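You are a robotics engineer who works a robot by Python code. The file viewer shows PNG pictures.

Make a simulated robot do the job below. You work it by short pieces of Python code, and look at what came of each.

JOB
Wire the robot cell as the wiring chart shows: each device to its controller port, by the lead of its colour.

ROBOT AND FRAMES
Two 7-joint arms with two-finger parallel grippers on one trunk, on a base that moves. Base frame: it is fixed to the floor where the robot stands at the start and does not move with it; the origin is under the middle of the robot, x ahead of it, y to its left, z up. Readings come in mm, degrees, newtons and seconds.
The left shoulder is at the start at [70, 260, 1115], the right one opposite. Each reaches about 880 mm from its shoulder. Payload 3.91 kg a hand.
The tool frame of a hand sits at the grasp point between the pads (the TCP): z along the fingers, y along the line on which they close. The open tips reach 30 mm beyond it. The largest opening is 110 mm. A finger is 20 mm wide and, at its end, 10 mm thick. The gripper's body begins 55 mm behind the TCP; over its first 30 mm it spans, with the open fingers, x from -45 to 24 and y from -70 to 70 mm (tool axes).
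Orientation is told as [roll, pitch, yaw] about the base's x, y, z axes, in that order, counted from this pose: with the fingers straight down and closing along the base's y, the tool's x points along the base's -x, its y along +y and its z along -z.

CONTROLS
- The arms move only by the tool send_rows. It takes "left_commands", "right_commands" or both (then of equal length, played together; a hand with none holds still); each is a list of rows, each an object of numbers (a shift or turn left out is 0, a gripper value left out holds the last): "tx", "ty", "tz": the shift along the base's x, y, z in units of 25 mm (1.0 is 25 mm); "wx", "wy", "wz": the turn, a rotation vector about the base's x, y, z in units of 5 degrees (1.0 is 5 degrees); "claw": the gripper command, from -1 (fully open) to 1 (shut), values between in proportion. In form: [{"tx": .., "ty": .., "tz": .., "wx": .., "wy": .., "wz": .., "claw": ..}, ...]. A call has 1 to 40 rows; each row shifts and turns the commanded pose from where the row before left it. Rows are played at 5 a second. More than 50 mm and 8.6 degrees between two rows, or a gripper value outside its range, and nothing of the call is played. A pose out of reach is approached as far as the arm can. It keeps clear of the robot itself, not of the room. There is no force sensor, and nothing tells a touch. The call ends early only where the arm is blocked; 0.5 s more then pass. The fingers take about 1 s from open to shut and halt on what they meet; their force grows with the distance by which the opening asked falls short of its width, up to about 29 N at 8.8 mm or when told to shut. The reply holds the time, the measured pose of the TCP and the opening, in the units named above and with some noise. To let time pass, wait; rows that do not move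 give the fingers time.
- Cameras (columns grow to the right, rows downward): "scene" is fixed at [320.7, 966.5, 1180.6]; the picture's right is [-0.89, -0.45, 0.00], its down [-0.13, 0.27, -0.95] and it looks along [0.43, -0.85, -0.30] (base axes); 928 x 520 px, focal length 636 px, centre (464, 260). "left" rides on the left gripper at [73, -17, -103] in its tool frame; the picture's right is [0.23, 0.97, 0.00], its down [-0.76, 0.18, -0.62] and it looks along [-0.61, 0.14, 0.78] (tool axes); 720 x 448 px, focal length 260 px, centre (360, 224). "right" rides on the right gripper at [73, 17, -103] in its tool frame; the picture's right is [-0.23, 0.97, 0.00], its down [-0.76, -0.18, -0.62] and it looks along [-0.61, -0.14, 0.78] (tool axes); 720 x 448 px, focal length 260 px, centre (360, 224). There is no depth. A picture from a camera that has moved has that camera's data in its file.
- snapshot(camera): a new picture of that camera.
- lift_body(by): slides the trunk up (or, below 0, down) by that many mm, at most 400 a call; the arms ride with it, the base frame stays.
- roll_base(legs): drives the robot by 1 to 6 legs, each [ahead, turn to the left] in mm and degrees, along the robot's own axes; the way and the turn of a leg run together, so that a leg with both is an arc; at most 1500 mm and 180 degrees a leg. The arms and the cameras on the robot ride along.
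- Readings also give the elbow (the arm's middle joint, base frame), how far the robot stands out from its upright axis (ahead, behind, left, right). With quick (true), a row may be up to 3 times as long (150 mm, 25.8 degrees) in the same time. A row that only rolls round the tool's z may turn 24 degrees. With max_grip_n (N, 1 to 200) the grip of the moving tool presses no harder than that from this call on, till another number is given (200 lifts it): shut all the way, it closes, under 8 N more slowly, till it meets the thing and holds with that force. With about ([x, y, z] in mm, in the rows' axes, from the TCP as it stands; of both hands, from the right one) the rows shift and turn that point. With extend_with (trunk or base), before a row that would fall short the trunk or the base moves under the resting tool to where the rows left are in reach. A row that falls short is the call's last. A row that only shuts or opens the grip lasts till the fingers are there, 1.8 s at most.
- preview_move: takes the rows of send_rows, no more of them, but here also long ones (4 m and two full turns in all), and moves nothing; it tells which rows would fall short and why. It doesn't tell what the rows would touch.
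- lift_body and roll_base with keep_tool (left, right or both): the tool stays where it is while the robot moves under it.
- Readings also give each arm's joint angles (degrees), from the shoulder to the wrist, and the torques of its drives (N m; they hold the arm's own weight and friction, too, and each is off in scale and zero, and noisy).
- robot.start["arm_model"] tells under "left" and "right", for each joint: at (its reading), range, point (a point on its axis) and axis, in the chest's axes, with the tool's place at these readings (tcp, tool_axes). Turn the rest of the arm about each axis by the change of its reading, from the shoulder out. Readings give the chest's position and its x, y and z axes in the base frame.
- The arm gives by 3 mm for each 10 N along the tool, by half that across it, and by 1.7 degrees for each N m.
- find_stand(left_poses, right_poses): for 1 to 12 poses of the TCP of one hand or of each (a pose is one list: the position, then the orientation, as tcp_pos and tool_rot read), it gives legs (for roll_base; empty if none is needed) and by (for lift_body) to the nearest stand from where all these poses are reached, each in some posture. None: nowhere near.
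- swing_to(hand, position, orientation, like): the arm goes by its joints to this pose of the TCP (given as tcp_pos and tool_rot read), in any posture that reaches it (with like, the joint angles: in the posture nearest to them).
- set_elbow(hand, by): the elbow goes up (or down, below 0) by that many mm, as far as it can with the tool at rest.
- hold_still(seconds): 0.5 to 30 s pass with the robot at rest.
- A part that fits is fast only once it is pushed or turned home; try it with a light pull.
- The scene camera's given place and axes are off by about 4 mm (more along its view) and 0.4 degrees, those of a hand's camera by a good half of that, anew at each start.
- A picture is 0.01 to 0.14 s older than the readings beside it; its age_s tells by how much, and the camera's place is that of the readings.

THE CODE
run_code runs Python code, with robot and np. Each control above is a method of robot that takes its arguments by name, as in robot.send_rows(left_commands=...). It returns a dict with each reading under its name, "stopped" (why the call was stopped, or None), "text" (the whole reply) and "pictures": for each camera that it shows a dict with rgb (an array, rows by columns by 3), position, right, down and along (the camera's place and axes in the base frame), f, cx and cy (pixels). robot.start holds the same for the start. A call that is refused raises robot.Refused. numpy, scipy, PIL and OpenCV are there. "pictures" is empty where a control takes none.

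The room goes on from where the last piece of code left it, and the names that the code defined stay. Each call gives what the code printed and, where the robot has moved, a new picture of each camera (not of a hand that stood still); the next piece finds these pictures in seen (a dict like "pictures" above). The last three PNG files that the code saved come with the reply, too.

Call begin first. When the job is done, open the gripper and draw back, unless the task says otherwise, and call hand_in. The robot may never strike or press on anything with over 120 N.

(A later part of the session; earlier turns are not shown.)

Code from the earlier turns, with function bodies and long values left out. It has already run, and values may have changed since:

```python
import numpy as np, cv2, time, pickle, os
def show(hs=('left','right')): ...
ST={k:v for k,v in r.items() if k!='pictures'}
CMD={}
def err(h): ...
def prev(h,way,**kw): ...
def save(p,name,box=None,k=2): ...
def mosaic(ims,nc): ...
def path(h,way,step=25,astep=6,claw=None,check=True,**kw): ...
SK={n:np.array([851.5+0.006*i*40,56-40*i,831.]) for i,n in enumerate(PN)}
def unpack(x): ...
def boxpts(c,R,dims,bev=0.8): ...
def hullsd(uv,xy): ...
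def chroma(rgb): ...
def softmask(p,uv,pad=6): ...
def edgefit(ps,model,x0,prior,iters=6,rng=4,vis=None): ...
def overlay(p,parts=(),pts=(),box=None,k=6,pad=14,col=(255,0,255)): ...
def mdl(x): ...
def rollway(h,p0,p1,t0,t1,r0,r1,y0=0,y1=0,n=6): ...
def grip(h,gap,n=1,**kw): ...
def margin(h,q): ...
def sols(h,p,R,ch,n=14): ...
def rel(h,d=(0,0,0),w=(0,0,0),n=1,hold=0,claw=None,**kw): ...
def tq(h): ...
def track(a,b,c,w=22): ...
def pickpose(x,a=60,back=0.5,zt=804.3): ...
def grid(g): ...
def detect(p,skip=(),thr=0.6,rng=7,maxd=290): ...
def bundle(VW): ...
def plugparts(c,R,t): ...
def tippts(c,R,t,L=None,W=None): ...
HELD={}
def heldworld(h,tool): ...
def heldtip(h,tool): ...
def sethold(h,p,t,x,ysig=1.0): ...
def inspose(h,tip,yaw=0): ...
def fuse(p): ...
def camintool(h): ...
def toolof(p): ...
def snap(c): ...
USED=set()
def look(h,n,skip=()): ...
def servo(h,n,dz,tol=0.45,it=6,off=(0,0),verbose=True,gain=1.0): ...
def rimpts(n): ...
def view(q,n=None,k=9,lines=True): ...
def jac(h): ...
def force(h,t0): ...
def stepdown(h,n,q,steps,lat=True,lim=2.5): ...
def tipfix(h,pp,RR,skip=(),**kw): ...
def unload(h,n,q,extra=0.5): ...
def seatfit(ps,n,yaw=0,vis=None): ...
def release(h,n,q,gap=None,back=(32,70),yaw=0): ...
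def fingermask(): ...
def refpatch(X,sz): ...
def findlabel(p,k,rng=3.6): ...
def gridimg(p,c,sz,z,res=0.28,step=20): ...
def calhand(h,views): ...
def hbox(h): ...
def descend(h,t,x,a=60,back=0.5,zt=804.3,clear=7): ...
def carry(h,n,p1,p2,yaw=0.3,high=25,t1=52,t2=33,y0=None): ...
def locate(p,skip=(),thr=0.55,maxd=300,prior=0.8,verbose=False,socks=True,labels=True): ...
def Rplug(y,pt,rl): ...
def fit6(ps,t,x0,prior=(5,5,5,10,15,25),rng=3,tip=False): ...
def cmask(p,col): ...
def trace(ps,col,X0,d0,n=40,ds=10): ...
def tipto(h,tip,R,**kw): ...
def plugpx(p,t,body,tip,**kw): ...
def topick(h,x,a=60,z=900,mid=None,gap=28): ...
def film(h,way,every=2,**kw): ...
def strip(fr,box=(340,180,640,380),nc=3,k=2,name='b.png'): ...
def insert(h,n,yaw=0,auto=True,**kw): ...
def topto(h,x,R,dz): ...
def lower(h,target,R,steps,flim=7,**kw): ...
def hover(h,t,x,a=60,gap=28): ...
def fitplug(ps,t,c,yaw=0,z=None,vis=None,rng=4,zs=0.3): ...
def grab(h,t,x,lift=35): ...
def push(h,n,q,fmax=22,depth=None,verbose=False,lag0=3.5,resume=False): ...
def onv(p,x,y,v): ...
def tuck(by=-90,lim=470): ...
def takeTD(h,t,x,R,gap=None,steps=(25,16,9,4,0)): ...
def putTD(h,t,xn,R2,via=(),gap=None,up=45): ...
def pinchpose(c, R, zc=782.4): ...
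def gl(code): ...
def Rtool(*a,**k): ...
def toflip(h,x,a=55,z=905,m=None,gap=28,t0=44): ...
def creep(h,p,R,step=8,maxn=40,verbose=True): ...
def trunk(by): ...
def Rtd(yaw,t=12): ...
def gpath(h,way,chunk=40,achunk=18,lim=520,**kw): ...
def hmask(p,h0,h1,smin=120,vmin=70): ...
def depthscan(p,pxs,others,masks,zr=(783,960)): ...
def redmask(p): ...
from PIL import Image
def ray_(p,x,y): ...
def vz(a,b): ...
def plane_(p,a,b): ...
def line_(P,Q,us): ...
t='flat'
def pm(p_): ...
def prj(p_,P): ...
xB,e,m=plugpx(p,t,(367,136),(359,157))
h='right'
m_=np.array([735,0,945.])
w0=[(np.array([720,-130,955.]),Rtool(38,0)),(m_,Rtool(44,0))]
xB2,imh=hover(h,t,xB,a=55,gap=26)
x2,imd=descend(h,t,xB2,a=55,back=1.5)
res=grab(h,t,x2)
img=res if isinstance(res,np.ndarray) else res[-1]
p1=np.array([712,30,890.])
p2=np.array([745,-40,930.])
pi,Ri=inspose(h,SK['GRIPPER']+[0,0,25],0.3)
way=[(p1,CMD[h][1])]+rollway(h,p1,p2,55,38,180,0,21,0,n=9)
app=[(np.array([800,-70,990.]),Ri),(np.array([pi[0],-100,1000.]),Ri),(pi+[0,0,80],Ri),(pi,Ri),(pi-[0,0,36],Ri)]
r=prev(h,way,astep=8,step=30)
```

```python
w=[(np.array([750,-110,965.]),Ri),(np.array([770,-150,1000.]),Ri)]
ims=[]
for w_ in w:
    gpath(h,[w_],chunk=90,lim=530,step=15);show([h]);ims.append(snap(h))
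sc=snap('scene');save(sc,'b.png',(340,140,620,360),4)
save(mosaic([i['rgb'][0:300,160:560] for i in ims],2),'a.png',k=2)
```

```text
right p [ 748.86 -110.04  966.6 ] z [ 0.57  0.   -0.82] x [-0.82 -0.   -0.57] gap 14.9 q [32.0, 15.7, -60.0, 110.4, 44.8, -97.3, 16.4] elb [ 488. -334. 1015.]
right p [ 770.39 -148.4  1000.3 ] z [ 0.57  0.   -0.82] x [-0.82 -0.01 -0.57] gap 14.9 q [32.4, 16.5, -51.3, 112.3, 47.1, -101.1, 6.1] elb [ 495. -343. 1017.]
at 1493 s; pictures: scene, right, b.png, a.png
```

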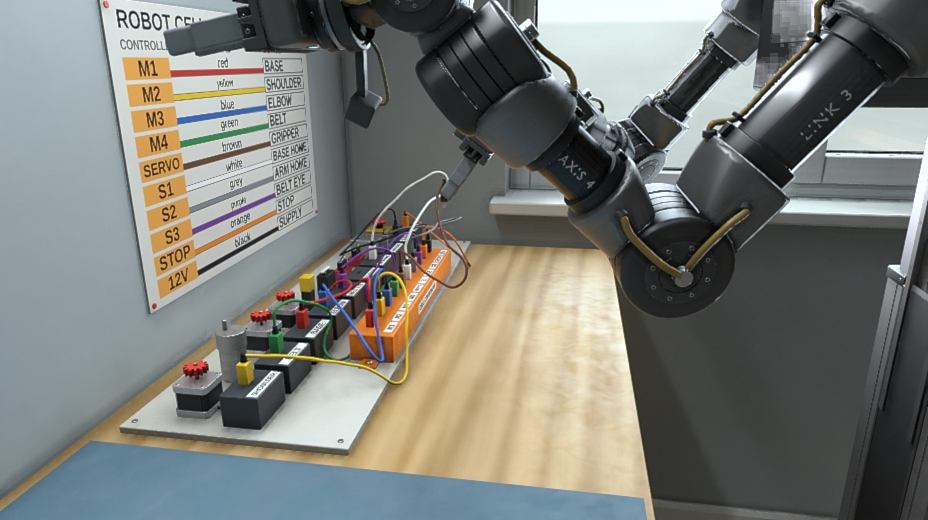

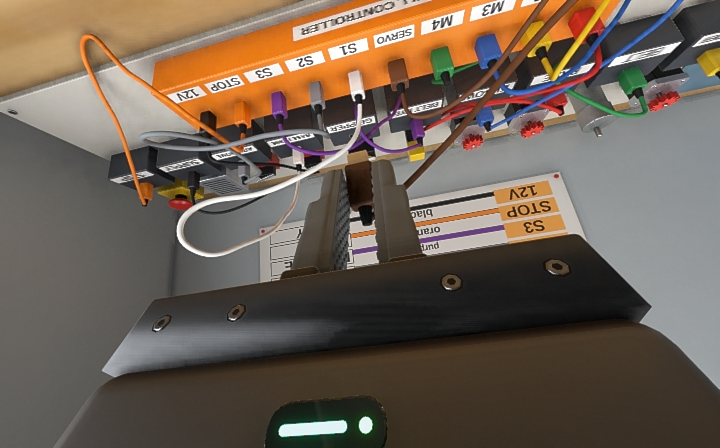

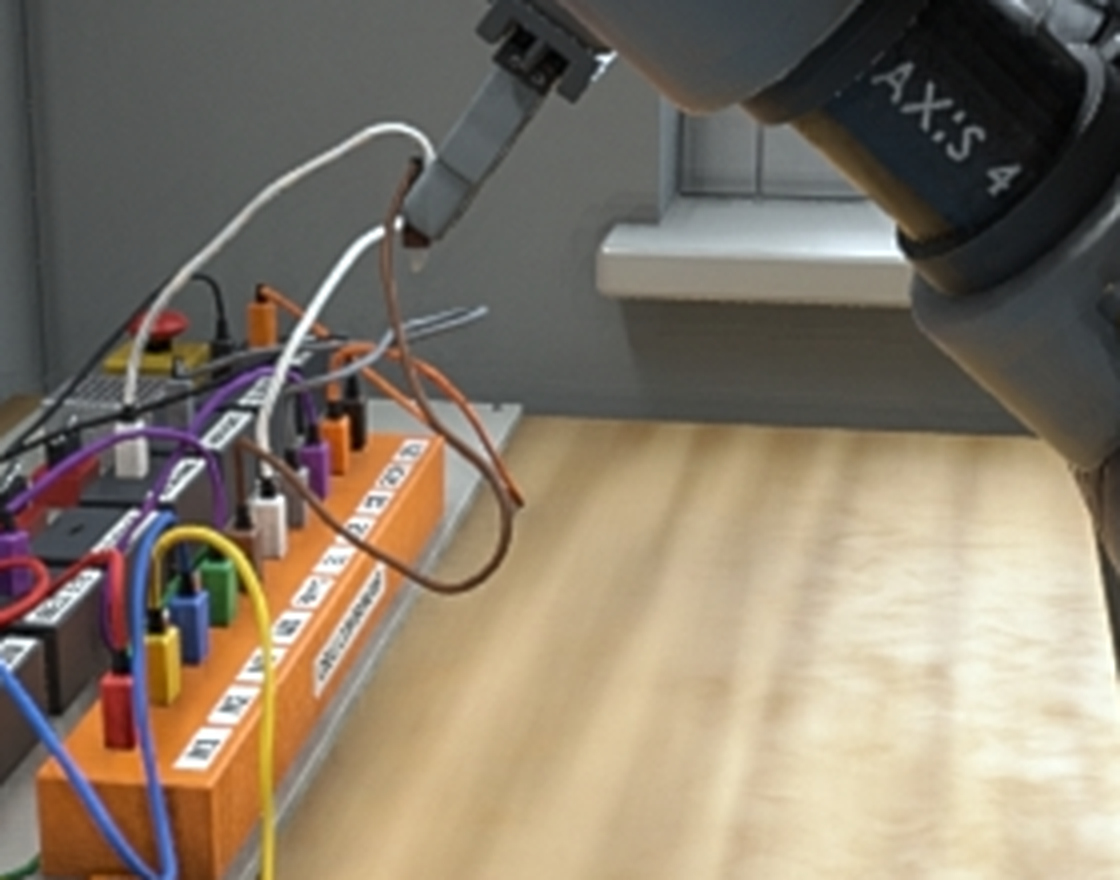

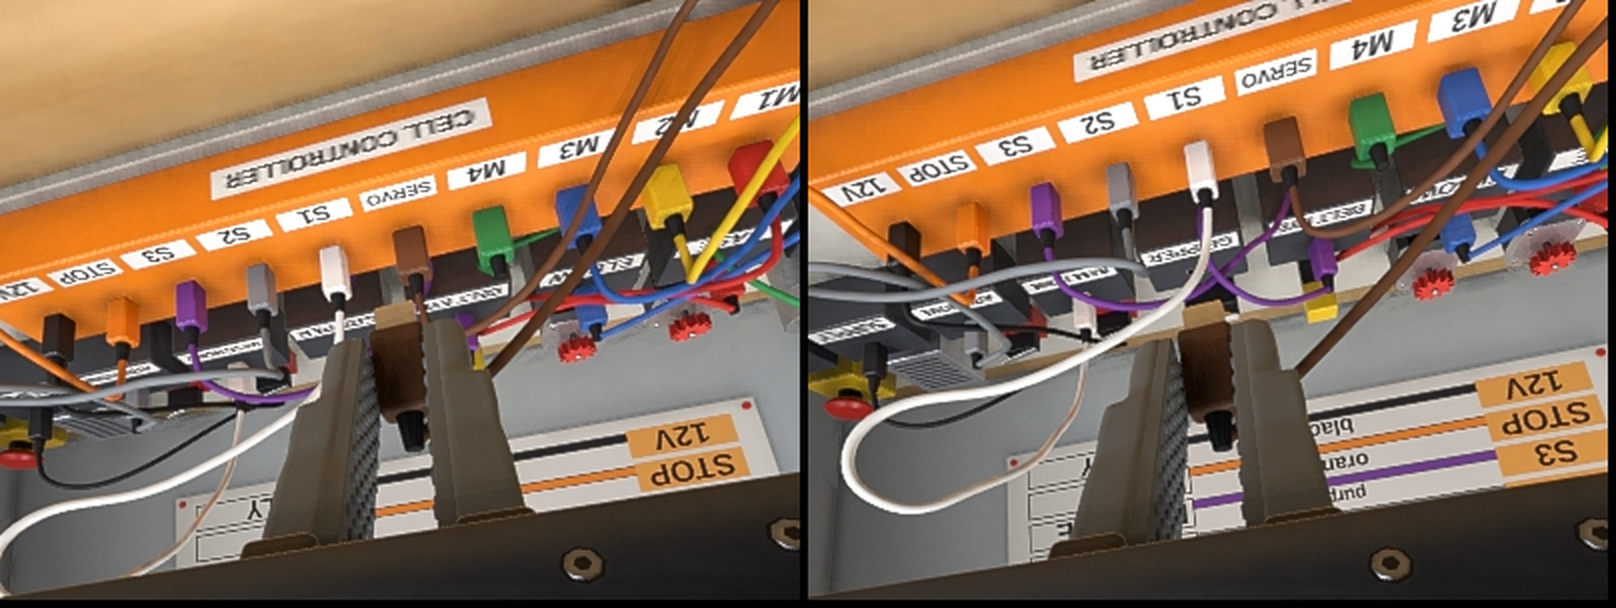

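```python
w=[(np.array([850,-140,1005.]),Ri),(np.array([pi[0],-145,1000.]),Ri),(pi+[0,14,55],Ri)]
print(prev(h,w+[(pi,Ri),(pi-[0,0,36],Ri)]))
ims=[]
for w_ in w:
    gpath(h,[w_],chunk=90,lim=530,step=15);show([h]);ims.append(snap(h))
sc=snap('scene');save(sc,'b.png',(300,120,540,340),5)
save(mosaic([i['rgb'][0:300,160:560] for i in ims[:2]],2),'a.png',k=2)
```

```text
every row is in reach
right p [ 850.62 -139.72 1005.7 ] z [ 0.58  0.   -0.82] x [-0.82 -0.   -0.58] gap 14.9 q [34.3, 3.2, -35.1, 94.6, 44.1, -92.9, -9.0] elb [ 512. -265. 1020.]
right p [ 928.35 -145.22  997.7 ] z [ 0.57  0.   -0.82] x [-0.82 -0.   -0.57] gap 14.9 q [40.1, -7.5, -17.2, 74.6, 33.8, -80.1, -15.7] elb [ 542. -201. 1052.]
right p [ 927.24 -153.03  952.5 ] z [ 0.57  0.   -0.82] x [-0.82 -0.   -0.57] gap 14.9 q [37.1, -9.1, -12.0, 70.8, 29.5, -72.8, -16.1] elb [ 527. -192. 1041.]
at 1498 s; pictures: scene, right, b.png, a.png
```

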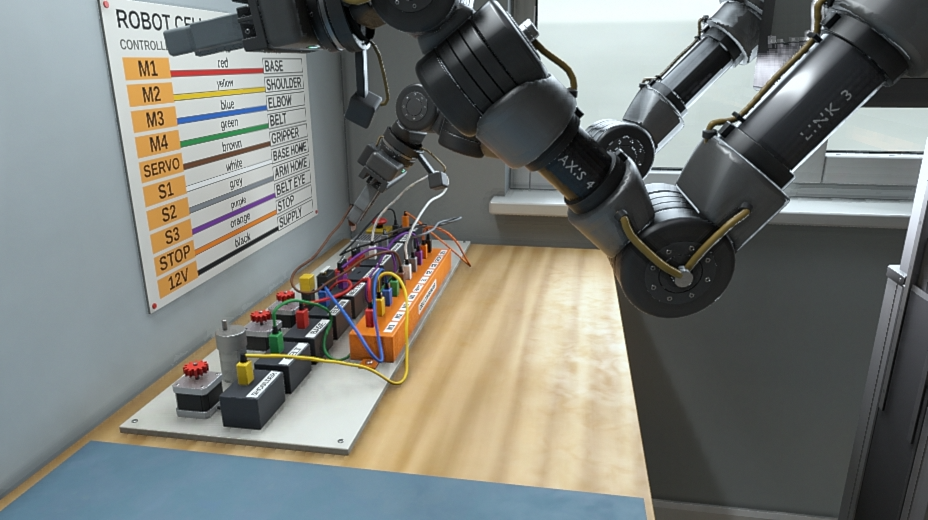

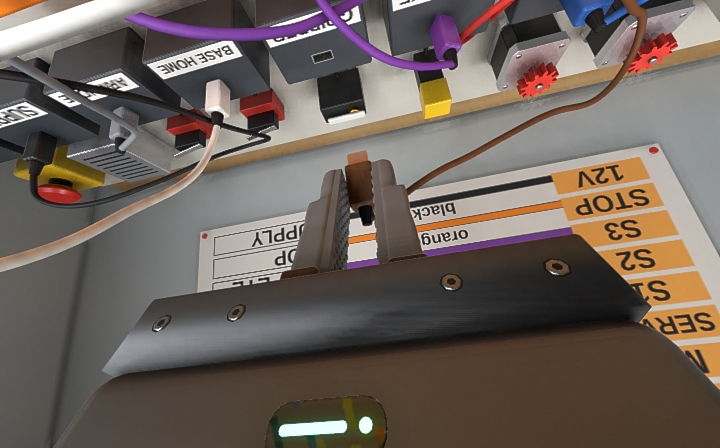

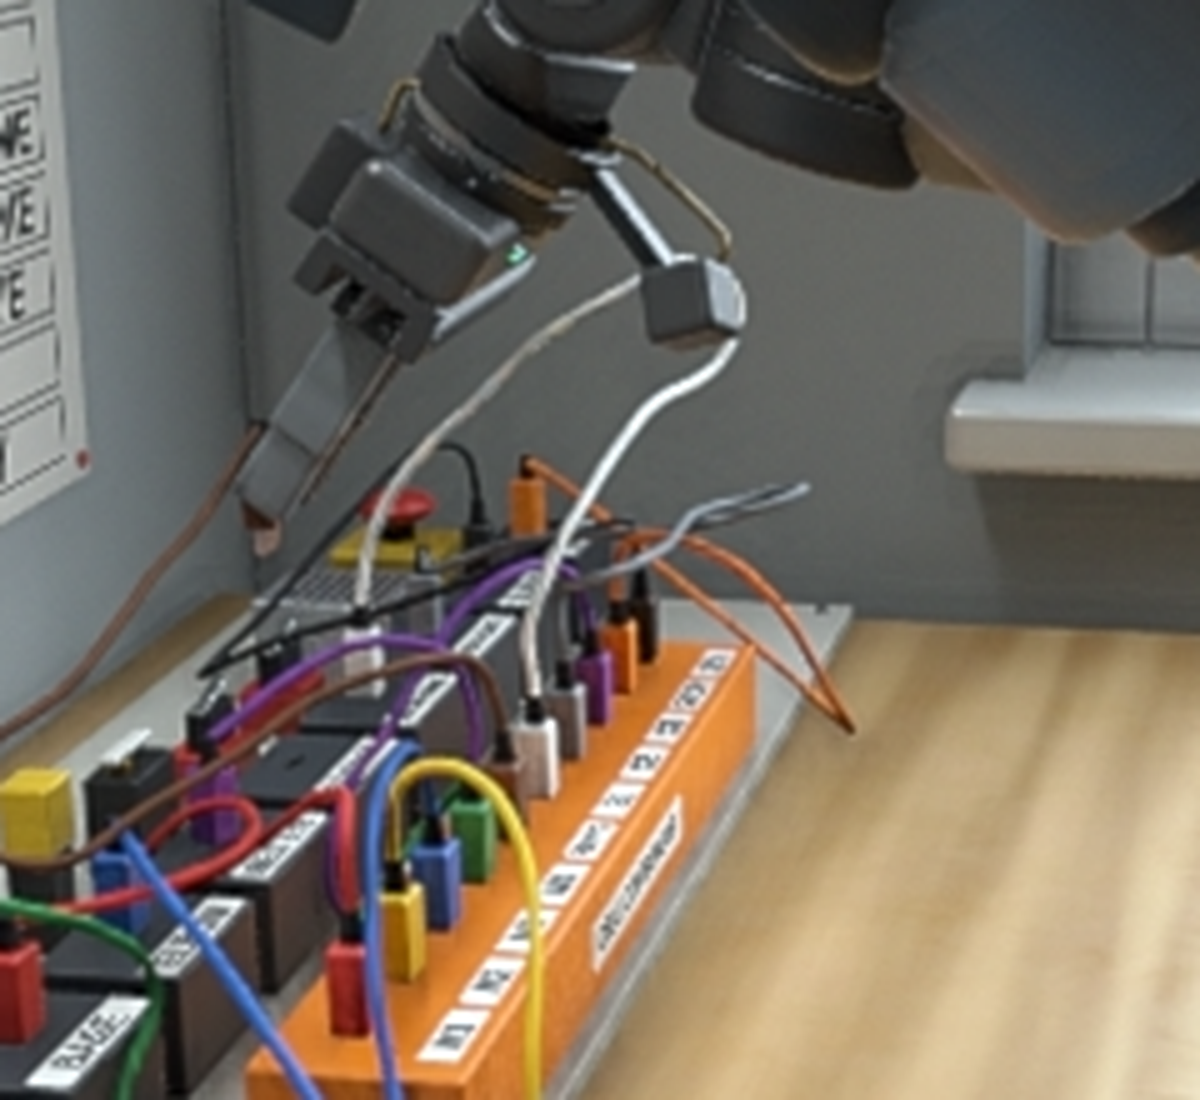

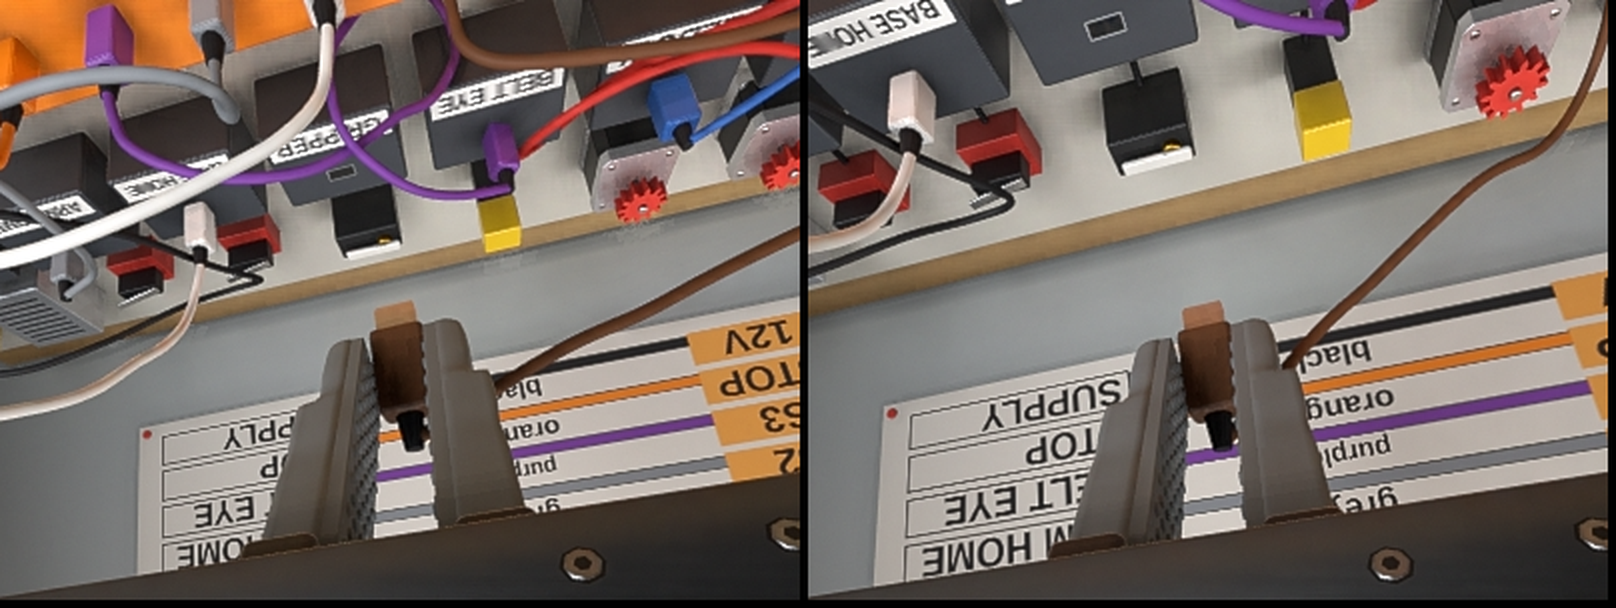

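```python
t0_=tq(h)
ims=[]
for w_ in [(pi+[0,4,25],Ri),(pi,Ri)]:
    path(h,[w_],step=12);show([h]);q=look(h,'GRIPPER');print(q['e'],len(q['ob']),q['shift']);ims.append(q)
sc=snap('scene');save(sc,'b.png',(300,140,500,320),6)
save(mosaic([i['rgb'][0:300,160:560] for i in ims],2),'a.png',k=2)
```

```text
right p [ 930.9  -162.39  923.9 ] z [ 0.57  0.01 -0.82] x [-0.82 -0.01 -0.57] gap 14.9 q [35.9, -10.8, -6.0, 67.8, 26.7, -67.7, -19.0] elb [ 521. -182. 1039.]
[ 1.36  5.12 50.36] 4 [ 0.26 -0.52  0.41 -0.02 -0.01  0.01]
right p [ 927.56 -166.5   897.9 ] z [ 0.58  0.   -0.82] x [-0.82 -0.   -0.58] gap 14.9 q [34.6, -11.0, -4.2, 65.2, 24.6, -63.1, -18.2] elb [ 513. -187. 1031.]
[-0.12 -0.03 25.12] 9 [ 0.79 -0.54  0.3   0.03 -0.    0.06]
at 1500 s; pictures: scene, right, b.png, a.png
```

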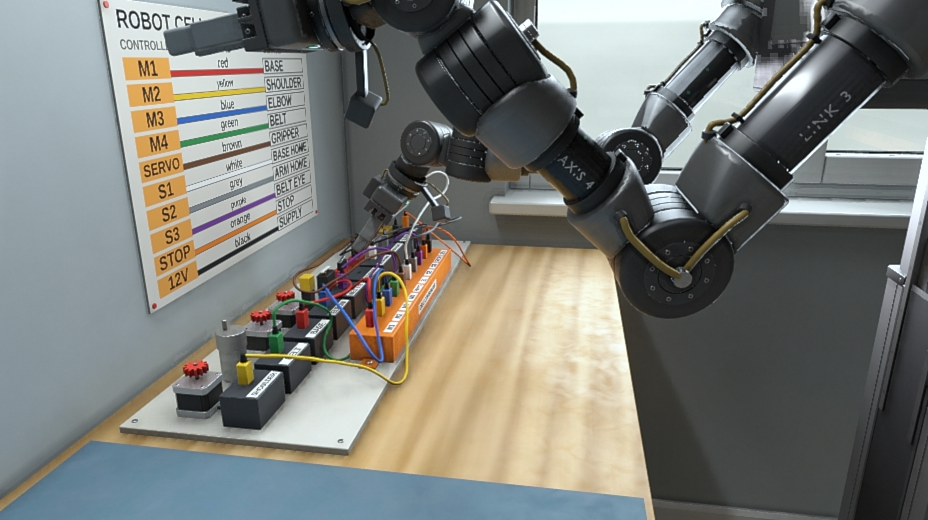

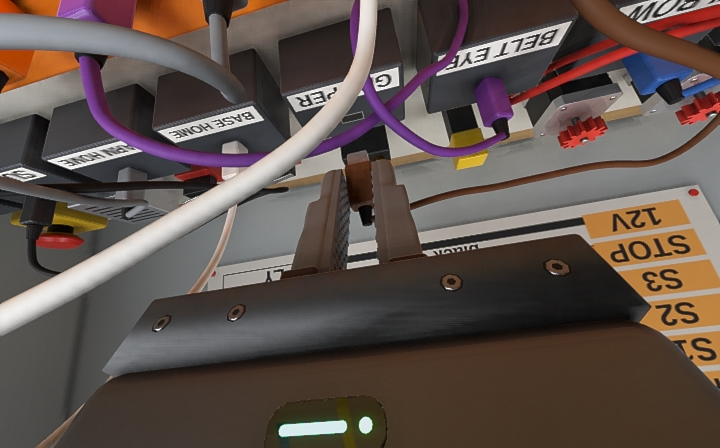

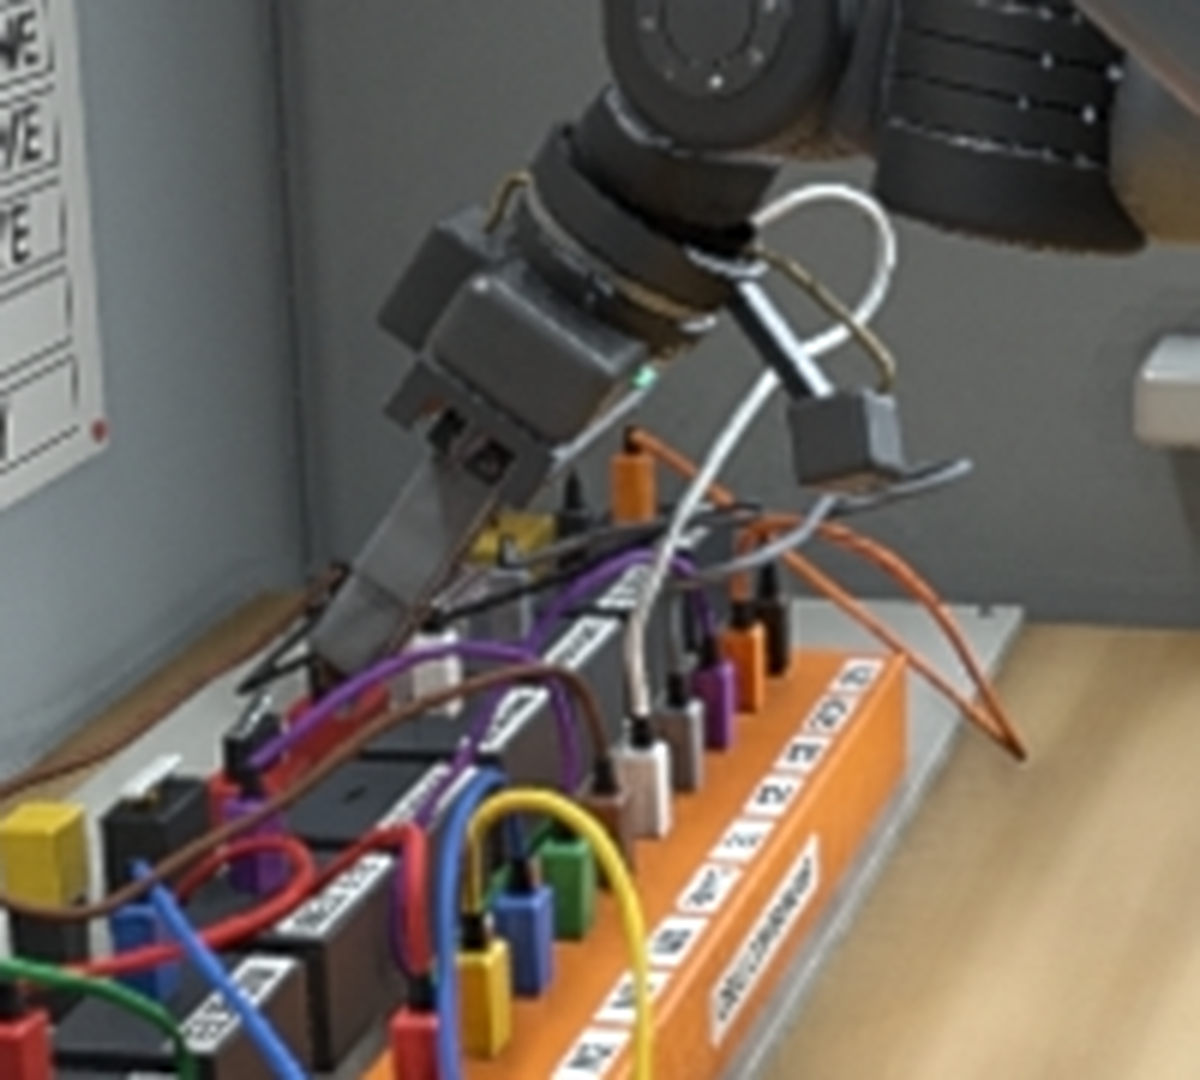

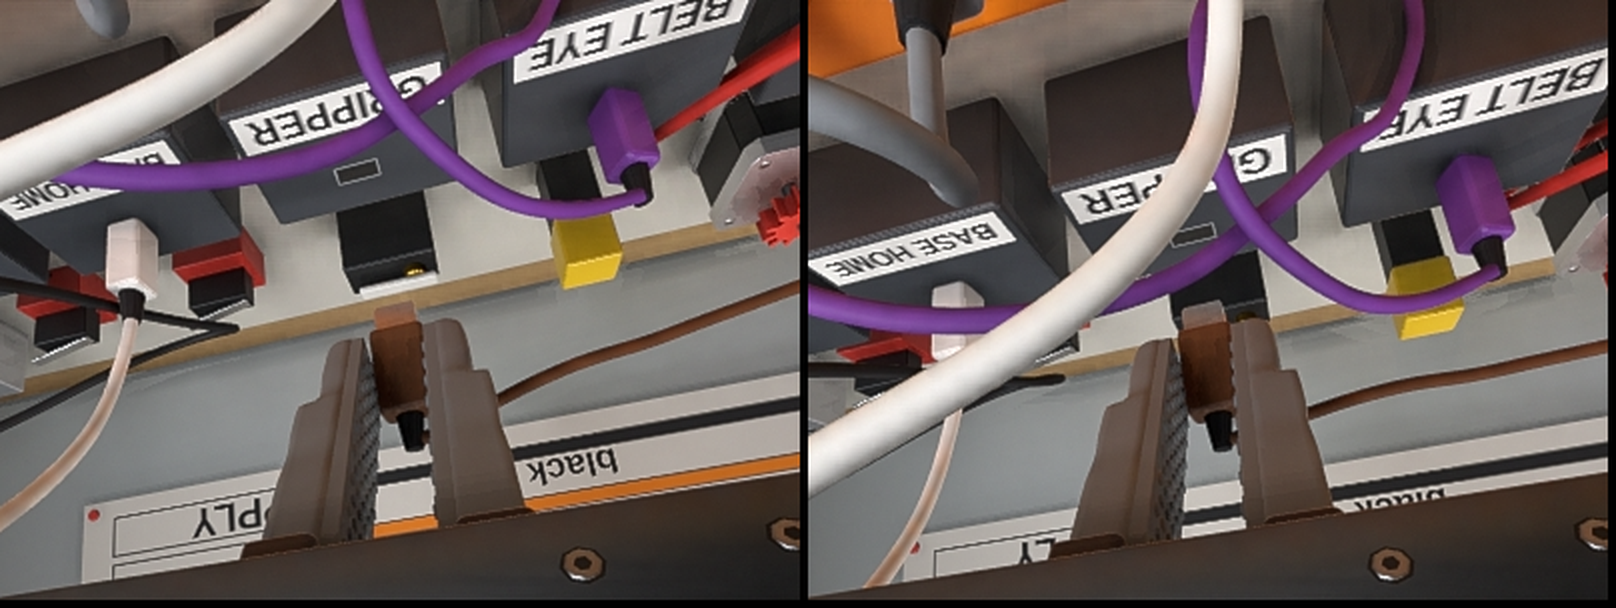

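```python
q=servo(h,'GRIPPER',14,tol=1,it=3);i1=view(q,'GRIPPER',7);q1=q
q=servo(h,'GRIPPER',4,gain=0.8);print(q['e'],len(q['ob']),q['shift']);i2=view(q,'GRIPPER',7)
print([o[0].round() for o in q['ob']])
save(mosaic([i1,i2,view(q,'GRIPPER',7,False)],3),'a.png',k=1)
sc=snap('scene');save(sc,'b.png',(300,160,500,320),6)
```

```text
servo [-0.12 -0.03 25.12] 9
  servo [ 0.7  -0.3  13.25] 5
  servo [ 0.7  -0.31 13.25] 5
  servo [-0.11 -0.16  3.97] 4
[-0.11 -0.16  3.97] 4 [-0.25  0.58  0.99 -0.03 -0.    0.04]
[array([925., -86., 830.]), array([925., -66., 830.]), array([ 925., -186.,  830.]), array([ 925., -166.,  830.])]
at 1502 s; pictures: scene, right, a.png, b.png
```

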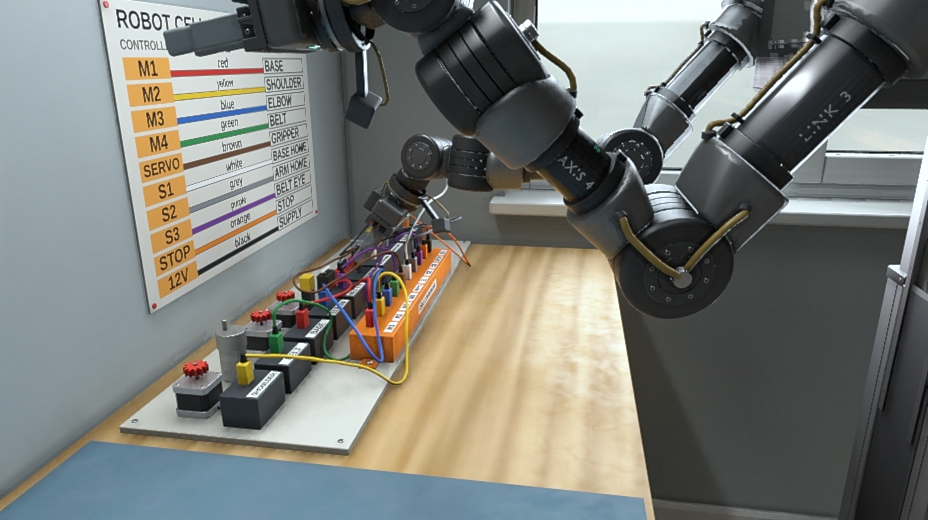

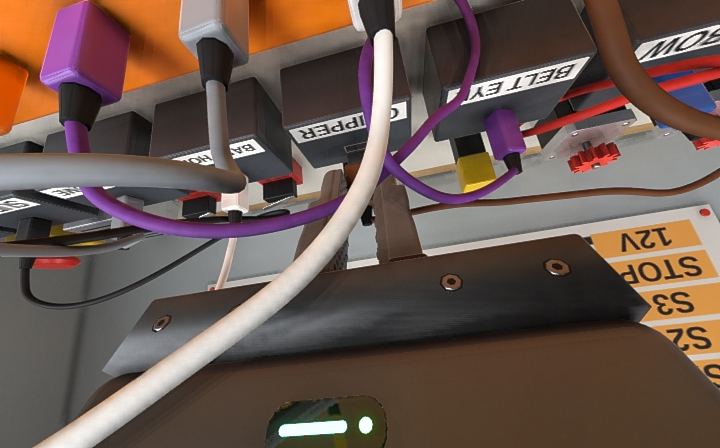

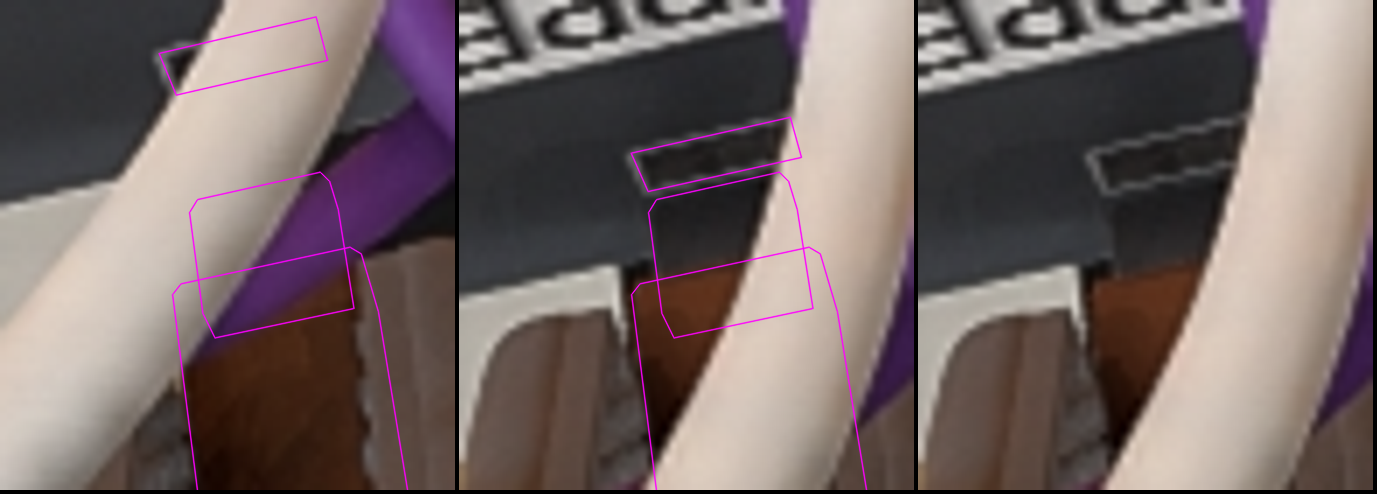

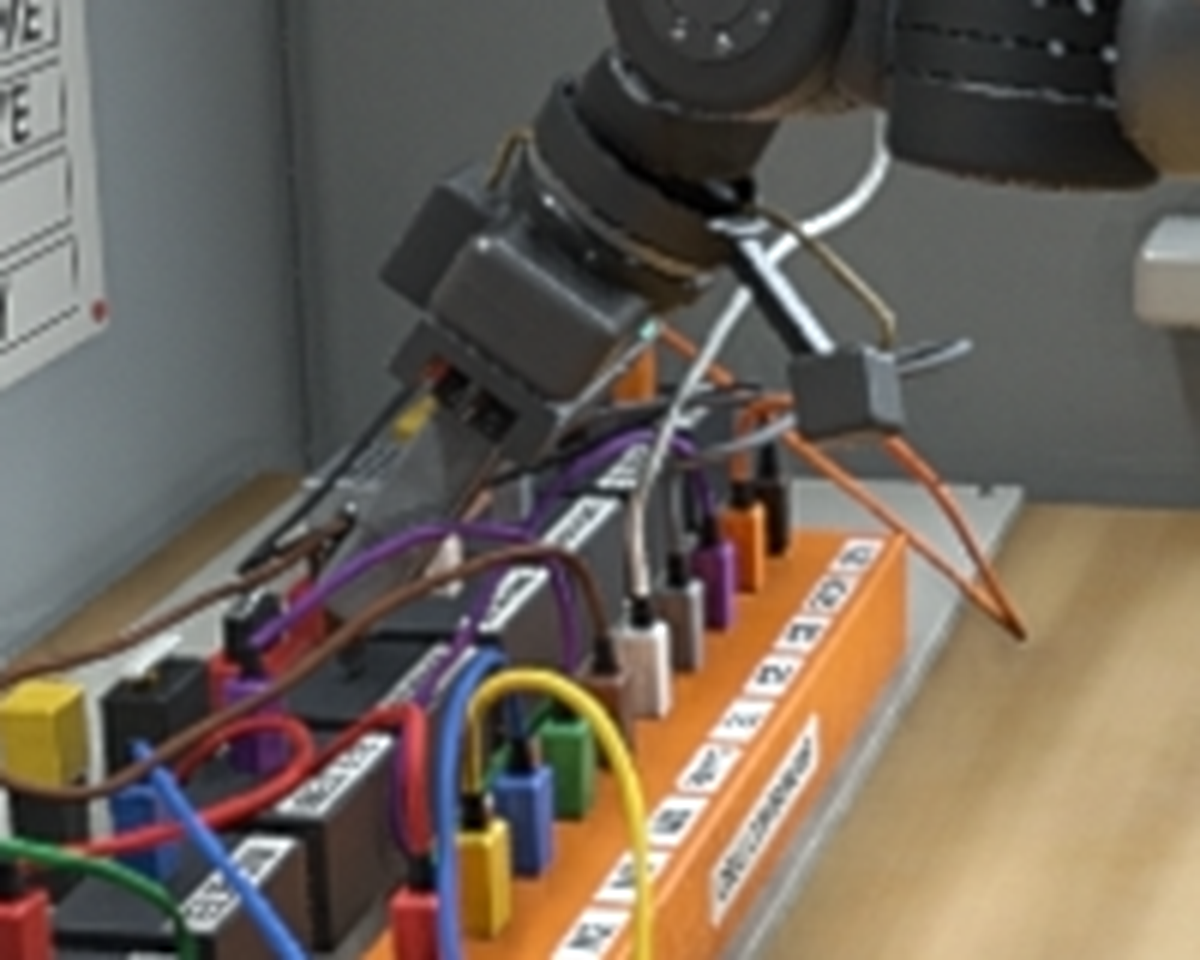

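```python
q,state=push(h,'GRIPPER',q);print(state,q['e'],len(q['ob']))
save(mosaic([view(q,'GRIPPER',7),view(q,'GRIPPER',7,False)],2),'a.png',k=1)
sc=snap('scene');save(sc,'b.png',(300,160,500,320),6)
```

```text
3.4/-3N 1.3/-1N 0.1/1N -0.6/-0N -1.1/2N -1.8/2N -2.4/4N -3.4/4N -3.6/3N -4.2/4N -4.9/6N -9.0/9N -9.0/10N
home [-0.45  0.32 -8.98] marks 5 F [-2.6  0.7 -9.6]
home [-0.45  0.32 -8.98] 5
at 1509 s; pictures: scene, right, a.png, b.png
```

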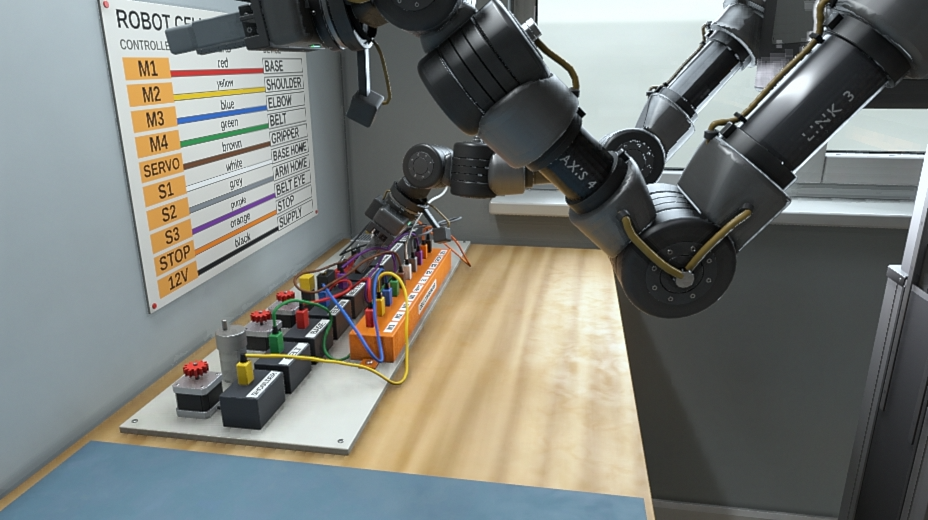

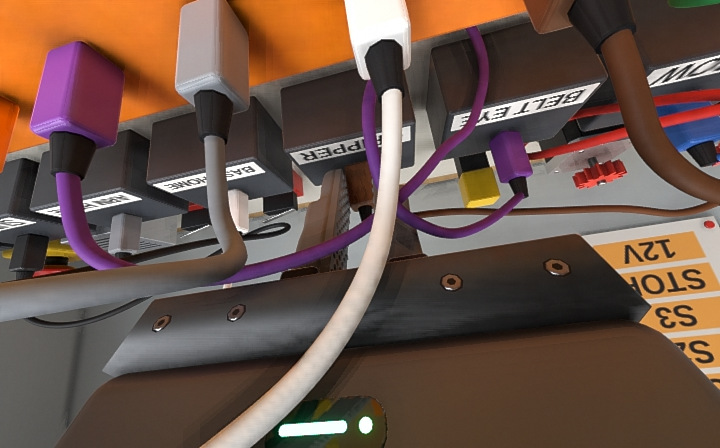

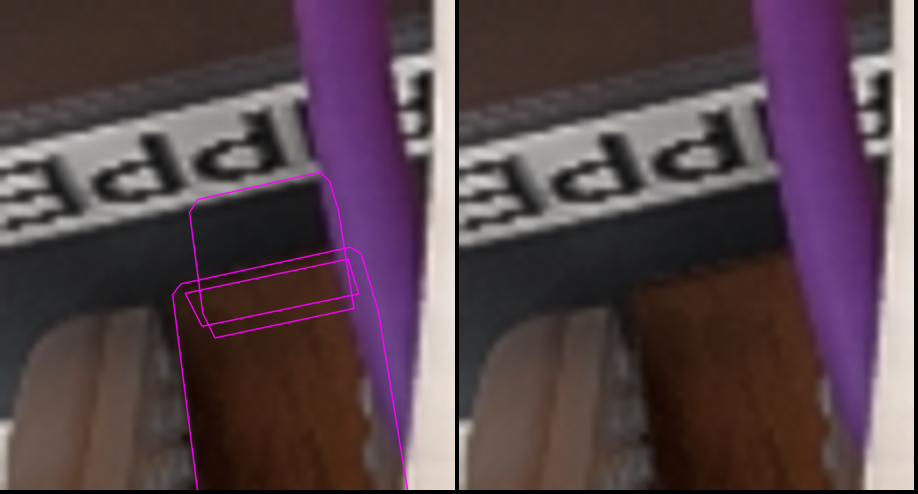

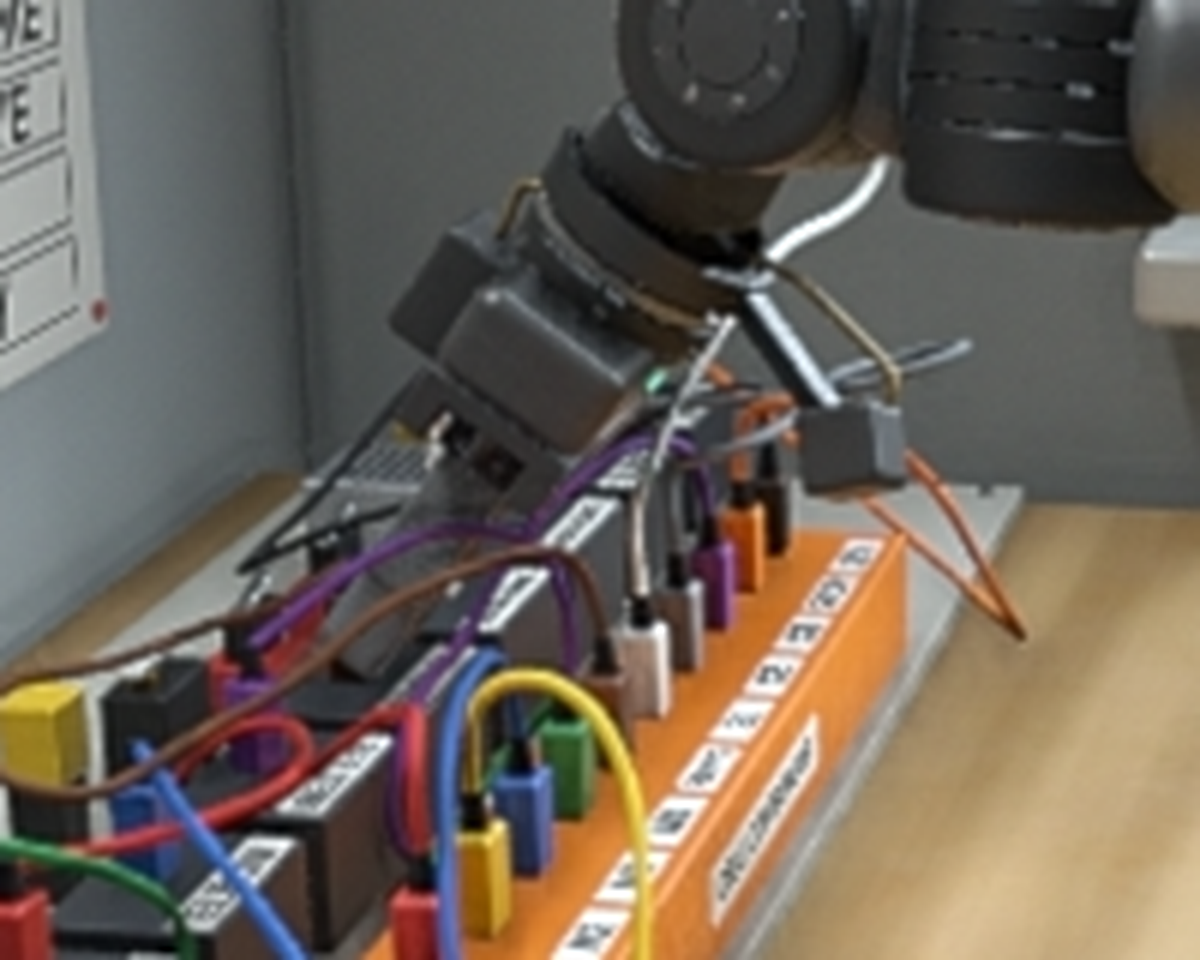

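```python
im=release(h,'GRIPPER',q,back=(28,2));show([h])
i1=snap(h)
p0=CMD[h][0].copy()
path(h,[(p0+[4,6,35],Ri),(p0+[8,20,70],Ri)],step=12);show([h])
g3=locate(snap(h),skip=set(USED));print(len(g3['ob']))
sc=snap('scene');save(sc,'b.png',(300,140,500,320),6)
save(mosaic([i1['rgb'][0:300,160:560],g3['rgb'][0:300,160:560]],2),'a.png',k=2)
```

```text
unloaded [-0.58  0.28 -9.02] [ 1.4 -2.3  1.8]
gap under body [ 0.71  0.16 -0.03] 0.6641158251722654 6
right p [ 909.14 -165.95  888.1 ] z [ 0.57 -0.   -0.82] x [-0.82 -0.01 -0.57] gap 24.7 q [31.5, -10.6, -6.2, 68.8, 26.2, -64.0, -18.7] elb [ 497. -185. 1018.]
right p [ 919.8  -147.24  963.  ] z [ 0.57  0.   -0.82] x [-0.82 -0.01 -0.58] gap 24.7 q [36.6, -9.1, -14.5, 73.7, 34.0, -75.0, -18.4] elb [ 524. -190. 1038.]
3
at 1516 s; pictures: scene, right, b.png, a.png
```

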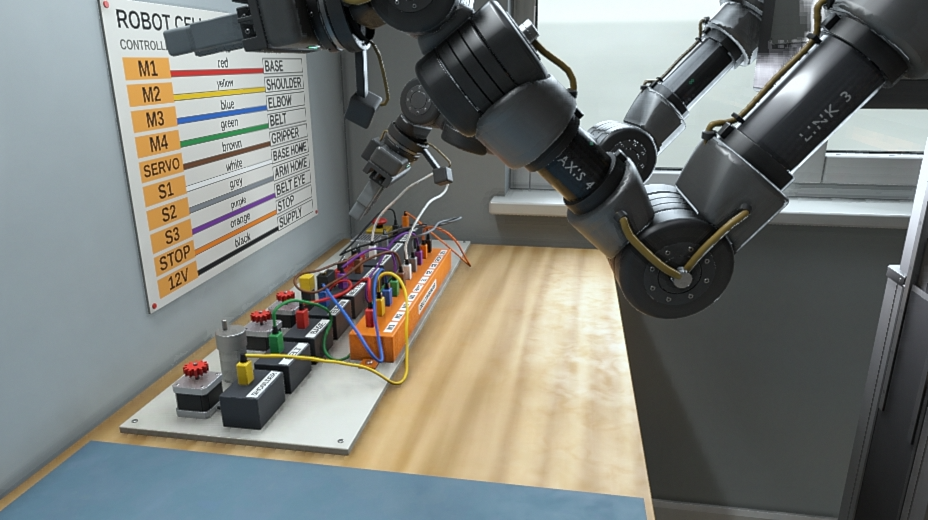

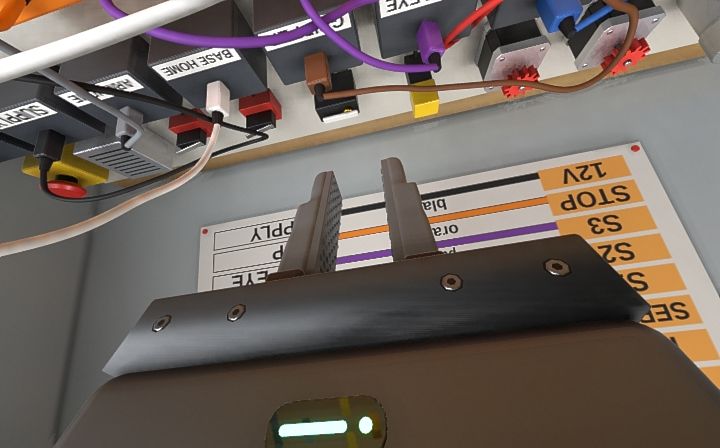

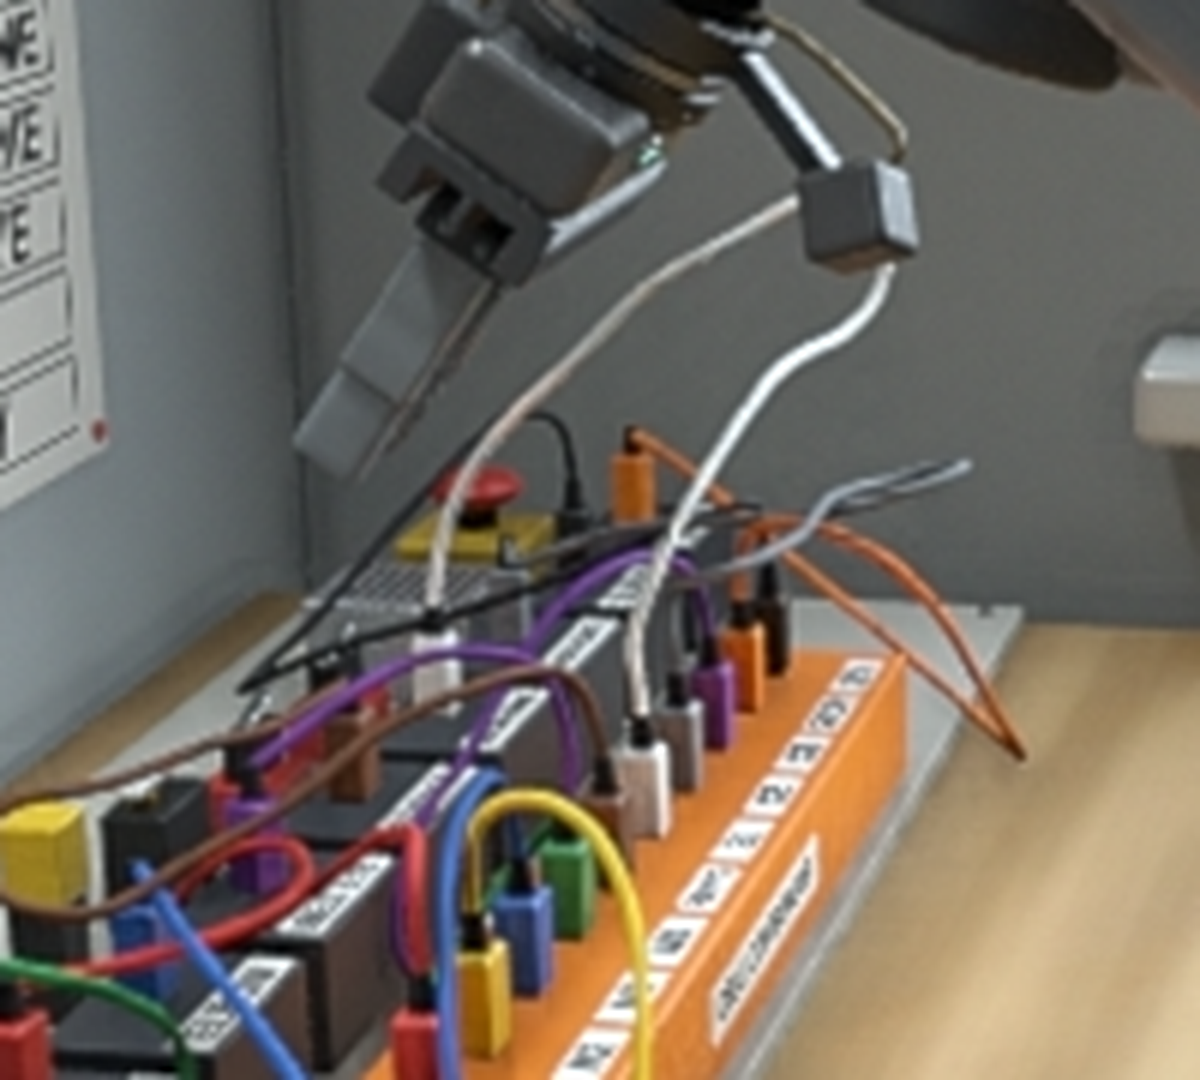

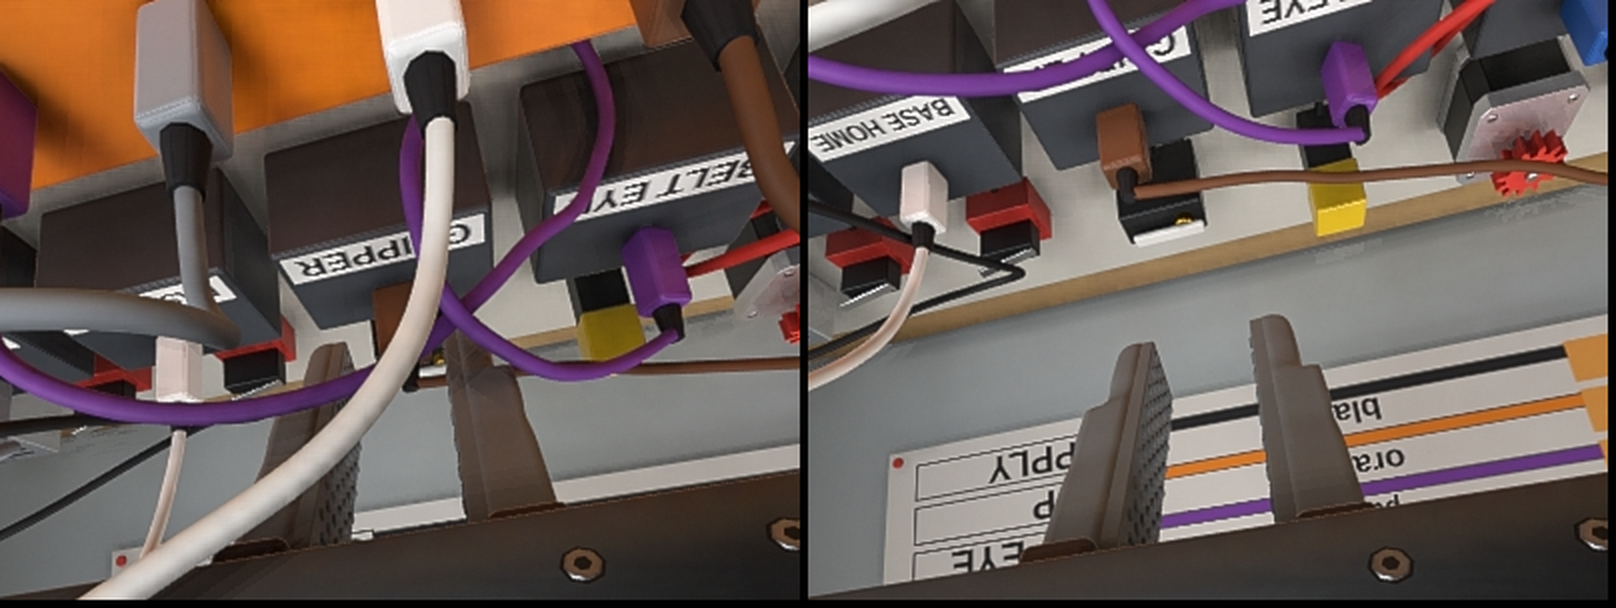

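```python
VV={}
Rv=Rtool(42,0)
def vshot(name,ws,lim=530):
    r=prev(h,ws)
    if not r.startswith('every'): print(name,r[:150]);return False
    gpath(h,ws,chunk=70,lim=lim);robot.hold_still(seconds=0.5)
    p_=locate(snap(h),skip=set(USED));VV[name]=p_;print(name,len(p_['ob']),p_['shift'][:3],ST['stands out'][3]);return True
vshot('d0',[(np.array([915,-120,1000.]),Ri),(np.array([900,-100,975.]),Rv)])
vshot('d1',[(np.array([895,-60,990.]),Rv),(np.array([890,10,975.]),Rv)])
vshot('d2',[(np.array([880,110,980.]),Rtool(42,15))])
show([h])
for k,n in zip('abc',['d0','d1','d2']):
    if n in VV: Image.fromarray(VV[n]['rgb'][:260]).resize((1800,650),Image.LANCZOS).save(k+'.png')
```

```text
d0 0 [0. 0. 0.] 325.0
d1 3 [0.97 0.34 0.98] 325.0
d2 6 [ 1.03 -0.3   0.69] 327.0
right p [880.3  109.44 979.4 ] z [ 0.65  0.17 -0.74] x [-0.72 -0.19 -0.67] gap 24.7 q [47.6, -11.4, -50.1, 63.1, -10.0, -68.0, 49.2] elb [ 562. -158. 1084.]
at 1525 s; pictures: scene, right, a.png, b.png, c.png
```

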